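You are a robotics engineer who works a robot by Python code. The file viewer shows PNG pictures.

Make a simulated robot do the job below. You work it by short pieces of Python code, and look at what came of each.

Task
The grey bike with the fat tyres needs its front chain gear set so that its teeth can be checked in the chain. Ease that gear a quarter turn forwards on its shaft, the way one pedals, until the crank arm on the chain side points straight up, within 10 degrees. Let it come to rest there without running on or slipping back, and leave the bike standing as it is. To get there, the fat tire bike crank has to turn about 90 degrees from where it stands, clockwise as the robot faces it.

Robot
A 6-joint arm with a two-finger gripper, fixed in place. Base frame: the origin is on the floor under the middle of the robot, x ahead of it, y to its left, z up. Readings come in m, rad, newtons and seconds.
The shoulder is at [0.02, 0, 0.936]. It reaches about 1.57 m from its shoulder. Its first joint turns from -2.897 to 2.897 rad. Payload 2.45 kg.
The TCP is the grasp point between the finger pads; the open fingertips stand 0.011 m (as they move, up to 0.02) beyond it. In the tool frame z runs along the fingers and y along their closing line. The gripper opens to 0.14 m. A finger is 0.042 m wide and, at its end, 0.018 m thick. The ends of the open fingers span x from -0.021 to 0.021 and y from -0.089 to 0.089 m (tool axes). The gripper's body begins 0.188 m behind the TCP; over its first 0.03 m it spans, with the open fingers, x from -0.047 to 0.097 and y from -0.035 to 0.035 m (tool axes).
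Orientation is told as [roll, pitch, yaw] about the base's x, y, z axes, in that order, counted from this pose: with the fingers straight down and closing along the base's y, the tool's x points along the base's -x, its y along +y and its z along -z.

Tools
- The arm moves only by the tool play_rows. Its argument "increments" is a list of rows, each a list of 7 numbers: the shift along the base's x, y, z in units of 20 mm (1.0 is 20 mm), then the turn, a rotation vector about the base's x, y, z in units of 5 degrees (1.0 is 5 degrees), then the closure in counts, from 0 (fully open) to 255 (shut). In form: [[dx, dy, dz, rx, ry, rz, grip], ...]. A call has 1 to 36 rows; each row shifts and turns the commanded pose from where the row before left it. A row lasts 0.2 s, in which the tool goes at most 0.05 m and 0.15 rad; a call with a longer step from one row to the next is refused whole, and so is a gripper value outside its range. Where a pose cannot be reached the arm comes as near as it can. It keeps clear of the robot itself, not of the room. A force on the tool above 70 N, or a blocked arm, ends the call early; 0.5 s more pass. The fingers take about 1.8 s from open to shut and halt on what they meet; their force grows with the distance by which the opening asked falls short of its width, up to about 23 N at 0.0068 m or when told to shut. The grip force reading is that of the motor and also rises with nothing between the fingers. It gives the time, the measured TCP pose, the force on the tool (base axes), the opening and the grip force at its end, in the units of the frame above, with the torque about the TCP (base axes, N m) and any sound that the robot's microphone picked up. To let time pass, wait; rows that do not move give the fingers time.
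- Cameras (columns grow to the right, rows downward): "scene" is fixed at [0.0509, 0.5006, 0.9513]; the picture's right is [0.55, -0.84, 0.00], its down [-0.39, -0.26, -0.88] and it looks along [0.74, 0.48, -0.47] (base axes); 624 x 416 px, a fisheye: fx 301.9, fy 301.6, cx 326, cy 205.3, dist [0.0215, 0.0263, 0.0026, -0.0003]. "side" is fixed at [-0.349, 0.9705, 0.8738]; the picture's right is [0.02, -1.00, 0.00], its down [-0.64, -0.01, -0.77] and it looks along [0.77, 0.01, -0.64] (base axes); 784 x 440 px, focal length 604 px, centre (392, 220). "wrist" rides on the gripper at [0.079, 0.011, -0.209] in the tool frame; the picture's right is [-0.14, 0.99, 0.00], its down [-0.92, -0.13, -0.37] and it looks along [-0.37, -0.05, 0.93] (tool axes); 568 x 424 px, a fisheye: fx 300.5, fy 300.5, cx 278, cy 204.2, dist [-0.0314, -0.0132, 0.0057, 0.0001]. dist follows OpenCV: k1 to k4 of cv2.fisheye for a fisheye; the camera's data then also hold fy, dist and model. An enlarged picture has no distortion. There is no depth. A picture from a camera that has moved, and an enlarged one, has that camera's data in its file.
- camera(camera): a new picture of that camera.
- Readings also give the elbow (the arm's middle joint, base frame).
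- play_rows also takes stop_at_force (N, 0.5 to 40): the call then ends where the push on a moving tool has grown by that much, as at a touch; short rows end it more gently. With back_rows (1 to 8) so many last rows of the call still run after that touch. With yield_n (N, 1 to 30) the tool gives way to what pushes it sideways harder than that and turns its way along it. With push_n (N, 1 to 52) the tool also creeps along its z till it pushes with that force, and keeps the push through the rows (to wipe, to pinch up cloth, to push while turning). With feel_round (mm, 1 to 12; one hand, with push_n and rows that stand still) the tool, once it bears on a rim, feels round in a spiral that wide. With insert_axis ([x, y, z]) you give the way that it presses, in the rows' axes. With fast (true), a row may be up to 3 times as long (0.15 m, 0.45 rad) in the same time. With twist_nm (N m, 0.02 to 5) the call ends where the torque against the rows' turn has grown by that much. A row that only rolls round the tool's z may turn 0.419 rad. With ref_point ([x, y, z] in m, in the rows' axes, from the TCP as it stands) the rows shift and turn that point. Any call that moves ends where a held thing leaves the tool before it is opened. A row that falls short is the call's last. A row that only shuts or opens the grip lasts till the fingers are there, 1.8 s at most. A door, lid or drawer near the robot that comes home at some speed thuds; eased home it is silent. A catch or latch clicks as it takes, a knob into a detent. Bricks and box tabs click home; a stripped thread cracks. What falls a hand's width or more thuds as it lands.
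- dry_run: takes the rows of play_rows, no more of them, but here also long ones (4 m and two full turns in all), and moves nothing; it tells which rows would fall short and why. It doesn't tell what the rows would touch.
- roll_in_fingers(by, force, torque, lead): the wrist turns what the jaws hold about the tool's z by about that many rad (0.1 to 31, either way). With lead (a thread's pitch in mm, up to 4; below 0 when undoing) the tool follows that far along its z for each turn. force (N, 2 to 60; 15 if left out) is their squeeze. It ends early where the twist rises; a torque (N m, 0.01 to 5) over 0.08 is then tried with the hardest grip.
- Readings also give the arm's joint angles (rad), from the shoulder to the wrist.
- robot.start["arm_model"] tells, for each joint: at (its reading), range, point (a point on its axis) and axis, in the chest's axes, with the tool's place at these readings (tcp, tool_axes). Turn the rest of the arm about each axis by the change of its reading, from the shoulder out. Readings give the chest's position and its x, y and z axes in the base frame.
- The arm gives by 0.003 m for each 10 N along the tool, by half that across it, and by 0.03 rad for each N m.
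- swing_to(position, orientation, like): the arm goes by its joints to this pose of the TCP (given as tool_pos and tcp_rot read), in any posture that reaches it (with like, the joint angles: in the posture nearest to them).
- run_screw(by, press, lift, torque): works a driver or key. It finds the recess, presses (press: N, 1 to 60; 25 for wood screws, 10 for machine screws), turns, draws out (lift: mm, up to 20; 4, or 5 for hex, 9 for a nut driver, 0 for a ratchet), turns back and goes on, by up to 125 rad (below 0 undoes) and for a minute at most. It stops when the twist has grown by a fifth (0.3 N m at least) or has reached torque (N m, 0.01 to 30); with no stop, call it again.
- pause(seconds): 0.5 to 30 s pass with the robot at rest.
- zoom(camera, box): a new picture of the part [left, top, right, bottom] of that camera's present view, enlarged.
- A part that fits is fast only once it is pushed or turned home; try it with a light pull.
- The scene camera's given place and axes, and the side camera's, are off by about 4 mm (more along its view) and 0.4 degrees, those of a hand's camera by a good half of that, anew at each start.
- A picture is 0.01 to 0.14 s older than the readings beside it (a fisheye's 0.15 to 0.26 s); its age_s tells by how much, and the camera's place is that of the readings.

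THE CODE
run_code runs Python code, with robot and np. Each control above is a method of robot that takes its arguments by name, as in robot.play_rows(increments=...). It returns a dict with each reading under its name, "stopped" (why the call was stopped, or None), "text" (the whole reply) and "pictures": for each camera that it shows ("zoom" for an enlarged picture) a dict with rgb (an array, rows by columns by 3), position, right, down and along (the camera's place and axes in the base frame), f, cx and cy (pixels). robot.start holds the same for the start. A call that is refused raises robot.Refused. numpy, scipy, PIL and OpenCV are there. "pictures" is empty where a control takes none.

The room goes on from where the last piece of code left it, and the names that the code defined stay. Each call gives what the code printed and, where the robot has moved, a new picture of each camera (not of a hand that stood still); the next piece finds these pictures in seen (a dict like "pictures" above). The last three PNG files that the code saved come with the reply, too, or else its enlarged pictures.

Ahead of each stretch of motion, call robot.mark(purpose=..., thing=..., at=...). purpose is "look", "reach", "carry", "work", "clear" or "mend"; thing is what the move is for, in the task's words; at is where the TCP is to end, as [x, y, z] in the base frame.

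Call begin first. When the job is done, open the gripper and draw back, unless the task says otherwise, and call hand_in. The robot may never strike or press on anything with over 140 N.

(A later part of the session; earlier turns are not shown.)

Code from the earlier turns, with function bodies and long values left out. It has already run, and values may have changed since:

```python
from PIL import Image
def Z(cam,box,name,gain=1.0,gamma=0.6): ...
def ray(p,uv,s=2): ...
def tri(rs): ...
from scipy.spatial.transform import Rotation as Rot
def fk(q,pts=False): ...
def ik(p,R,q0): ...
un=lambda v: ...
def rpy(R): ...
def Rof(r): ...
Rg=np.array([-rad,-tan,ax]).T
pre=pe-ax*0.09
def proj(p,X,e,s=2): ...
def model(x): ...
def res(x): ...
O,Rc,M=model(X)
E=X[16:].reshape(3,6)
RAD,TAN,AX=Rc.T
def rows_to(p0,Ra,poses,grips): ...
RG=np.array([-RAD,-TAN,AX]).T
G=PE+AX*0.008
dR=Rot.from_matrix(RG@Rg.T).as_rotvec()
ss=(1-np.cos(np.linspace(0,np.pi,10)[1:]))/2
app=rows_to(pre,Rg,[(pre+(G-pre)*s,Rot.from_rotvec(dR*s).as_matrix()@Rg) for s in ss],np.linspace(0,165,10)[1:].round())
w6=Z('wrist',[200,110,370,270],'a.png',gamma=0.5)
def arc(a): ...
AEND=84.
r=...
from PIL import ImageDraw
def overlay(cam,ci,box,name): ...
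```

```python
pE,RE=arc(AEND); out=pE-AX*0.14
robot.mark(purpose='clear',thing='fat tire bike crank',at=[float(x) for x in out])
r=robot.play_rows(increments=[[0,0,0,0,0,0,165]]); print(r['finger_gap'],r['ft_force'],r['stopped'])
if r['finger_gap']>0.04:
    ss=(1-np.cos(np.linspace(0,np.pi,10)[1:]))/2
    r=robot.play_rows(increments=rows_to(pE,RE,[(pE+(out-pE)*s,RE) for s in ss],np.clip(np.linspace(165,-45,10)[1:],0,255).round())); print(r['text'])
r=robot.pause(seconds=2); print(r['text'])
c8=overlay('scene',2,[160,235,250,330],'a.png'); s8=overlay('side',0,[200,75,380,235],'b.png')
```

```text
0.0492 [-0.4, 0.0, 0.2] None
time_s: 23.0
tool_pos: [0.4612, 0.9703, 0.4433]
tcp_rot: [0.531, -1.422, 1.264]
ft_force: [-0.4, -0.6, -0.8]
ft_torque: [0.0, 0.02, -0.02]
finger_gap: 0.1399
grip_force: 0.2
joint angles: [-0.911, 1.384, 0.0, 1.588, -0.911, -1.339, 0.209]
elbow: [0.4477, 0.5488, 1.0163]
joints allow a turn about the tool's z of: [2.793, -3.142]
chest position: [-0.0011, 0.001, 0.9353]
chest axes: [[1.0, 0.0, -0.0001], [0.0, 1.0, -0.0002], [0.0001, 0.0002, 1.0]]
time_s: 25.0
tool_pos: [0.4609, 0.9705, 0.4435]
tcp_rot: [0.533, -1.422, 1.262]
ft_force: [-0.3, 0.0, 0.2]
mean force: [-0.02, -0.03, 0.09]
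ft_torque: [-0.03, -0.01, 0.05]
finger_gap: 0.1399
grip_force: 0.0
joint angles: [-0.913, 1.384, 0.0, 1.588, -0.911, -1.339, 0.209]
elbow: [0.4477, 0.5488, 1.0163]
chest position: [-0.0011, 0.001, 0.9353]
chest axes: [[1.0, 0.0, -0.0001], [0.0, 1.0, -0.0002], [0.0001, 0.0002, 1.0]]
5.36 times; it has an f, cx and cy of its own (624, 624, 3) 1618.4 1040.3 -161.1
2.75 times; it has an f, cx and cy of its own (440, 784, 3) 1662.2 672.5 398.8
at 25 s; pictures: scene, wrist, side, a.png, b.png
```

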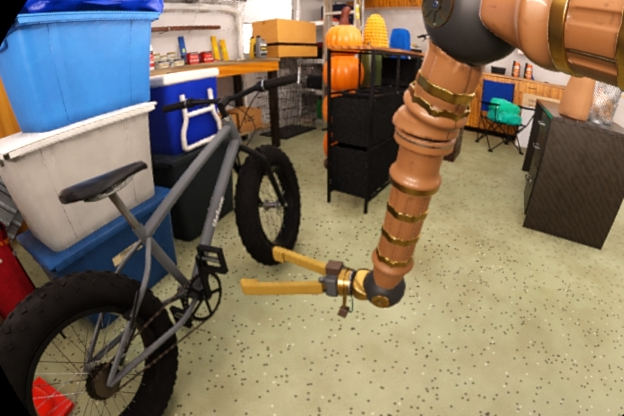

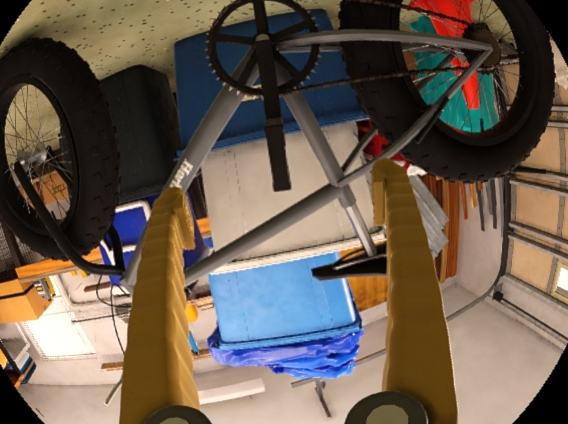

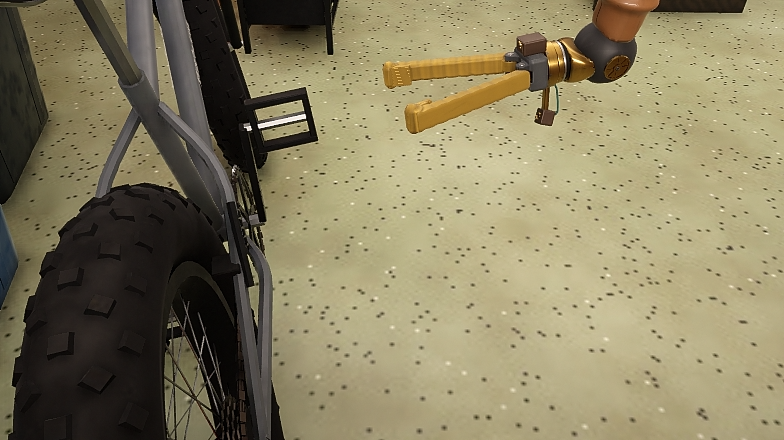

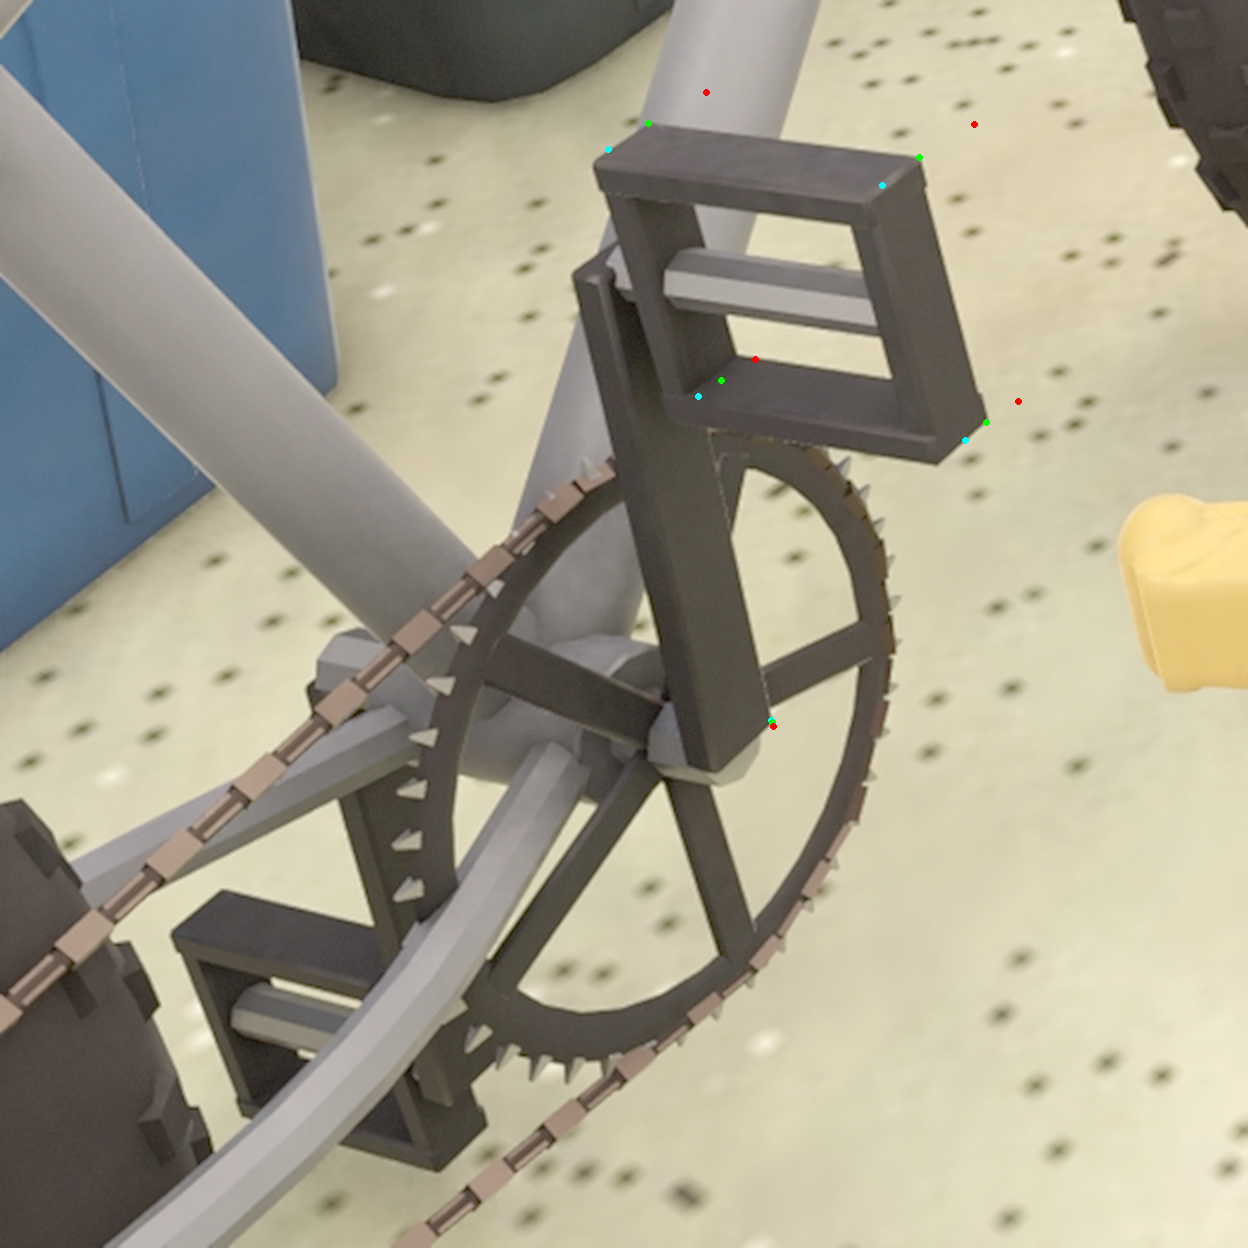

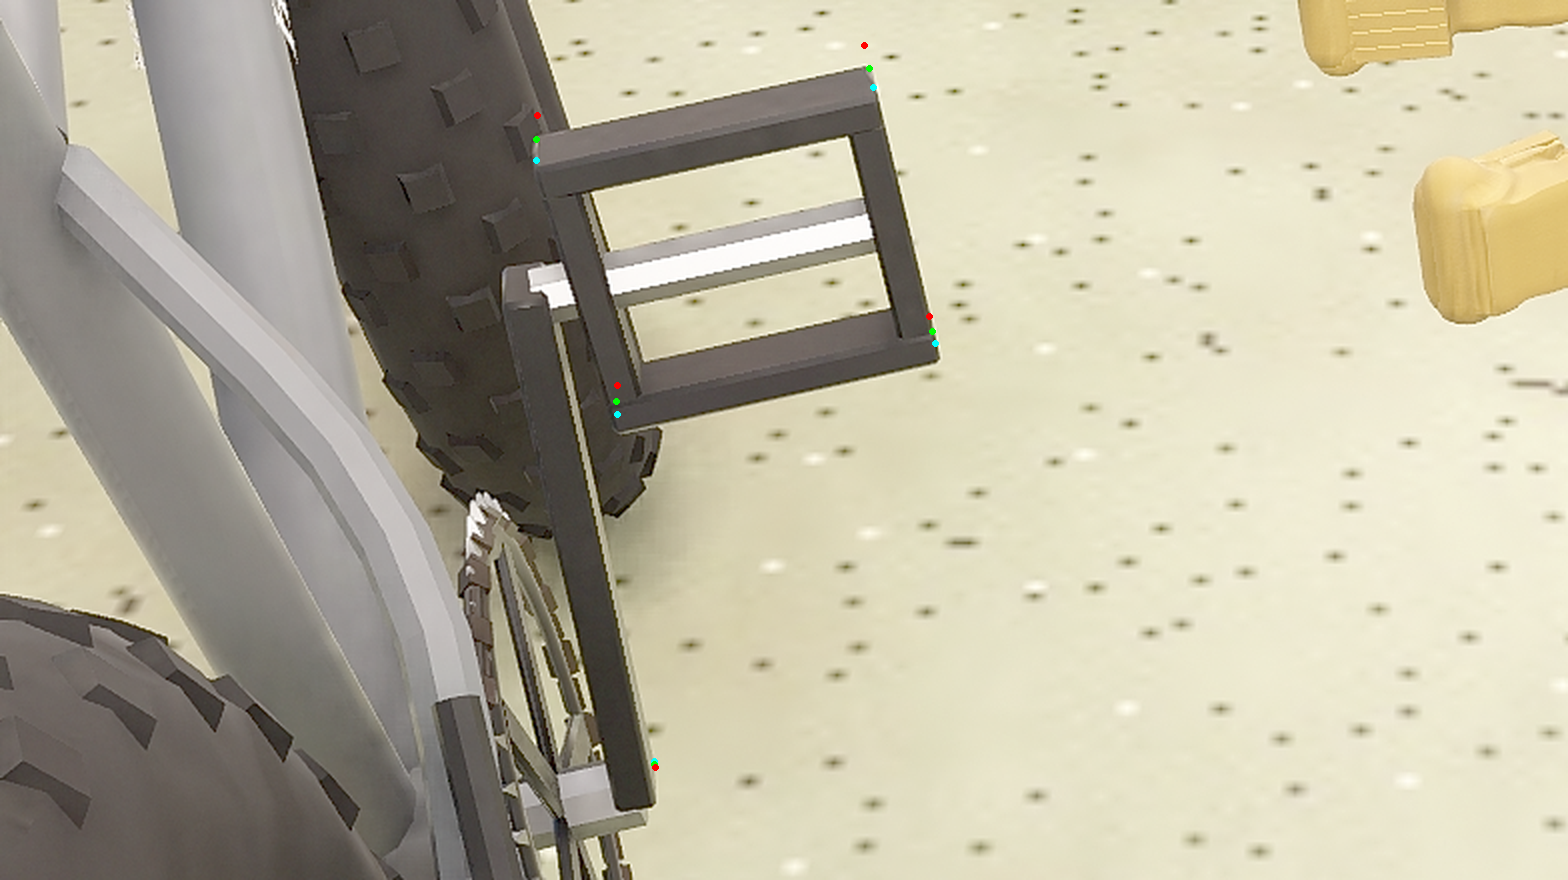

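Request:
hand_in()

```text
Handed in.
```

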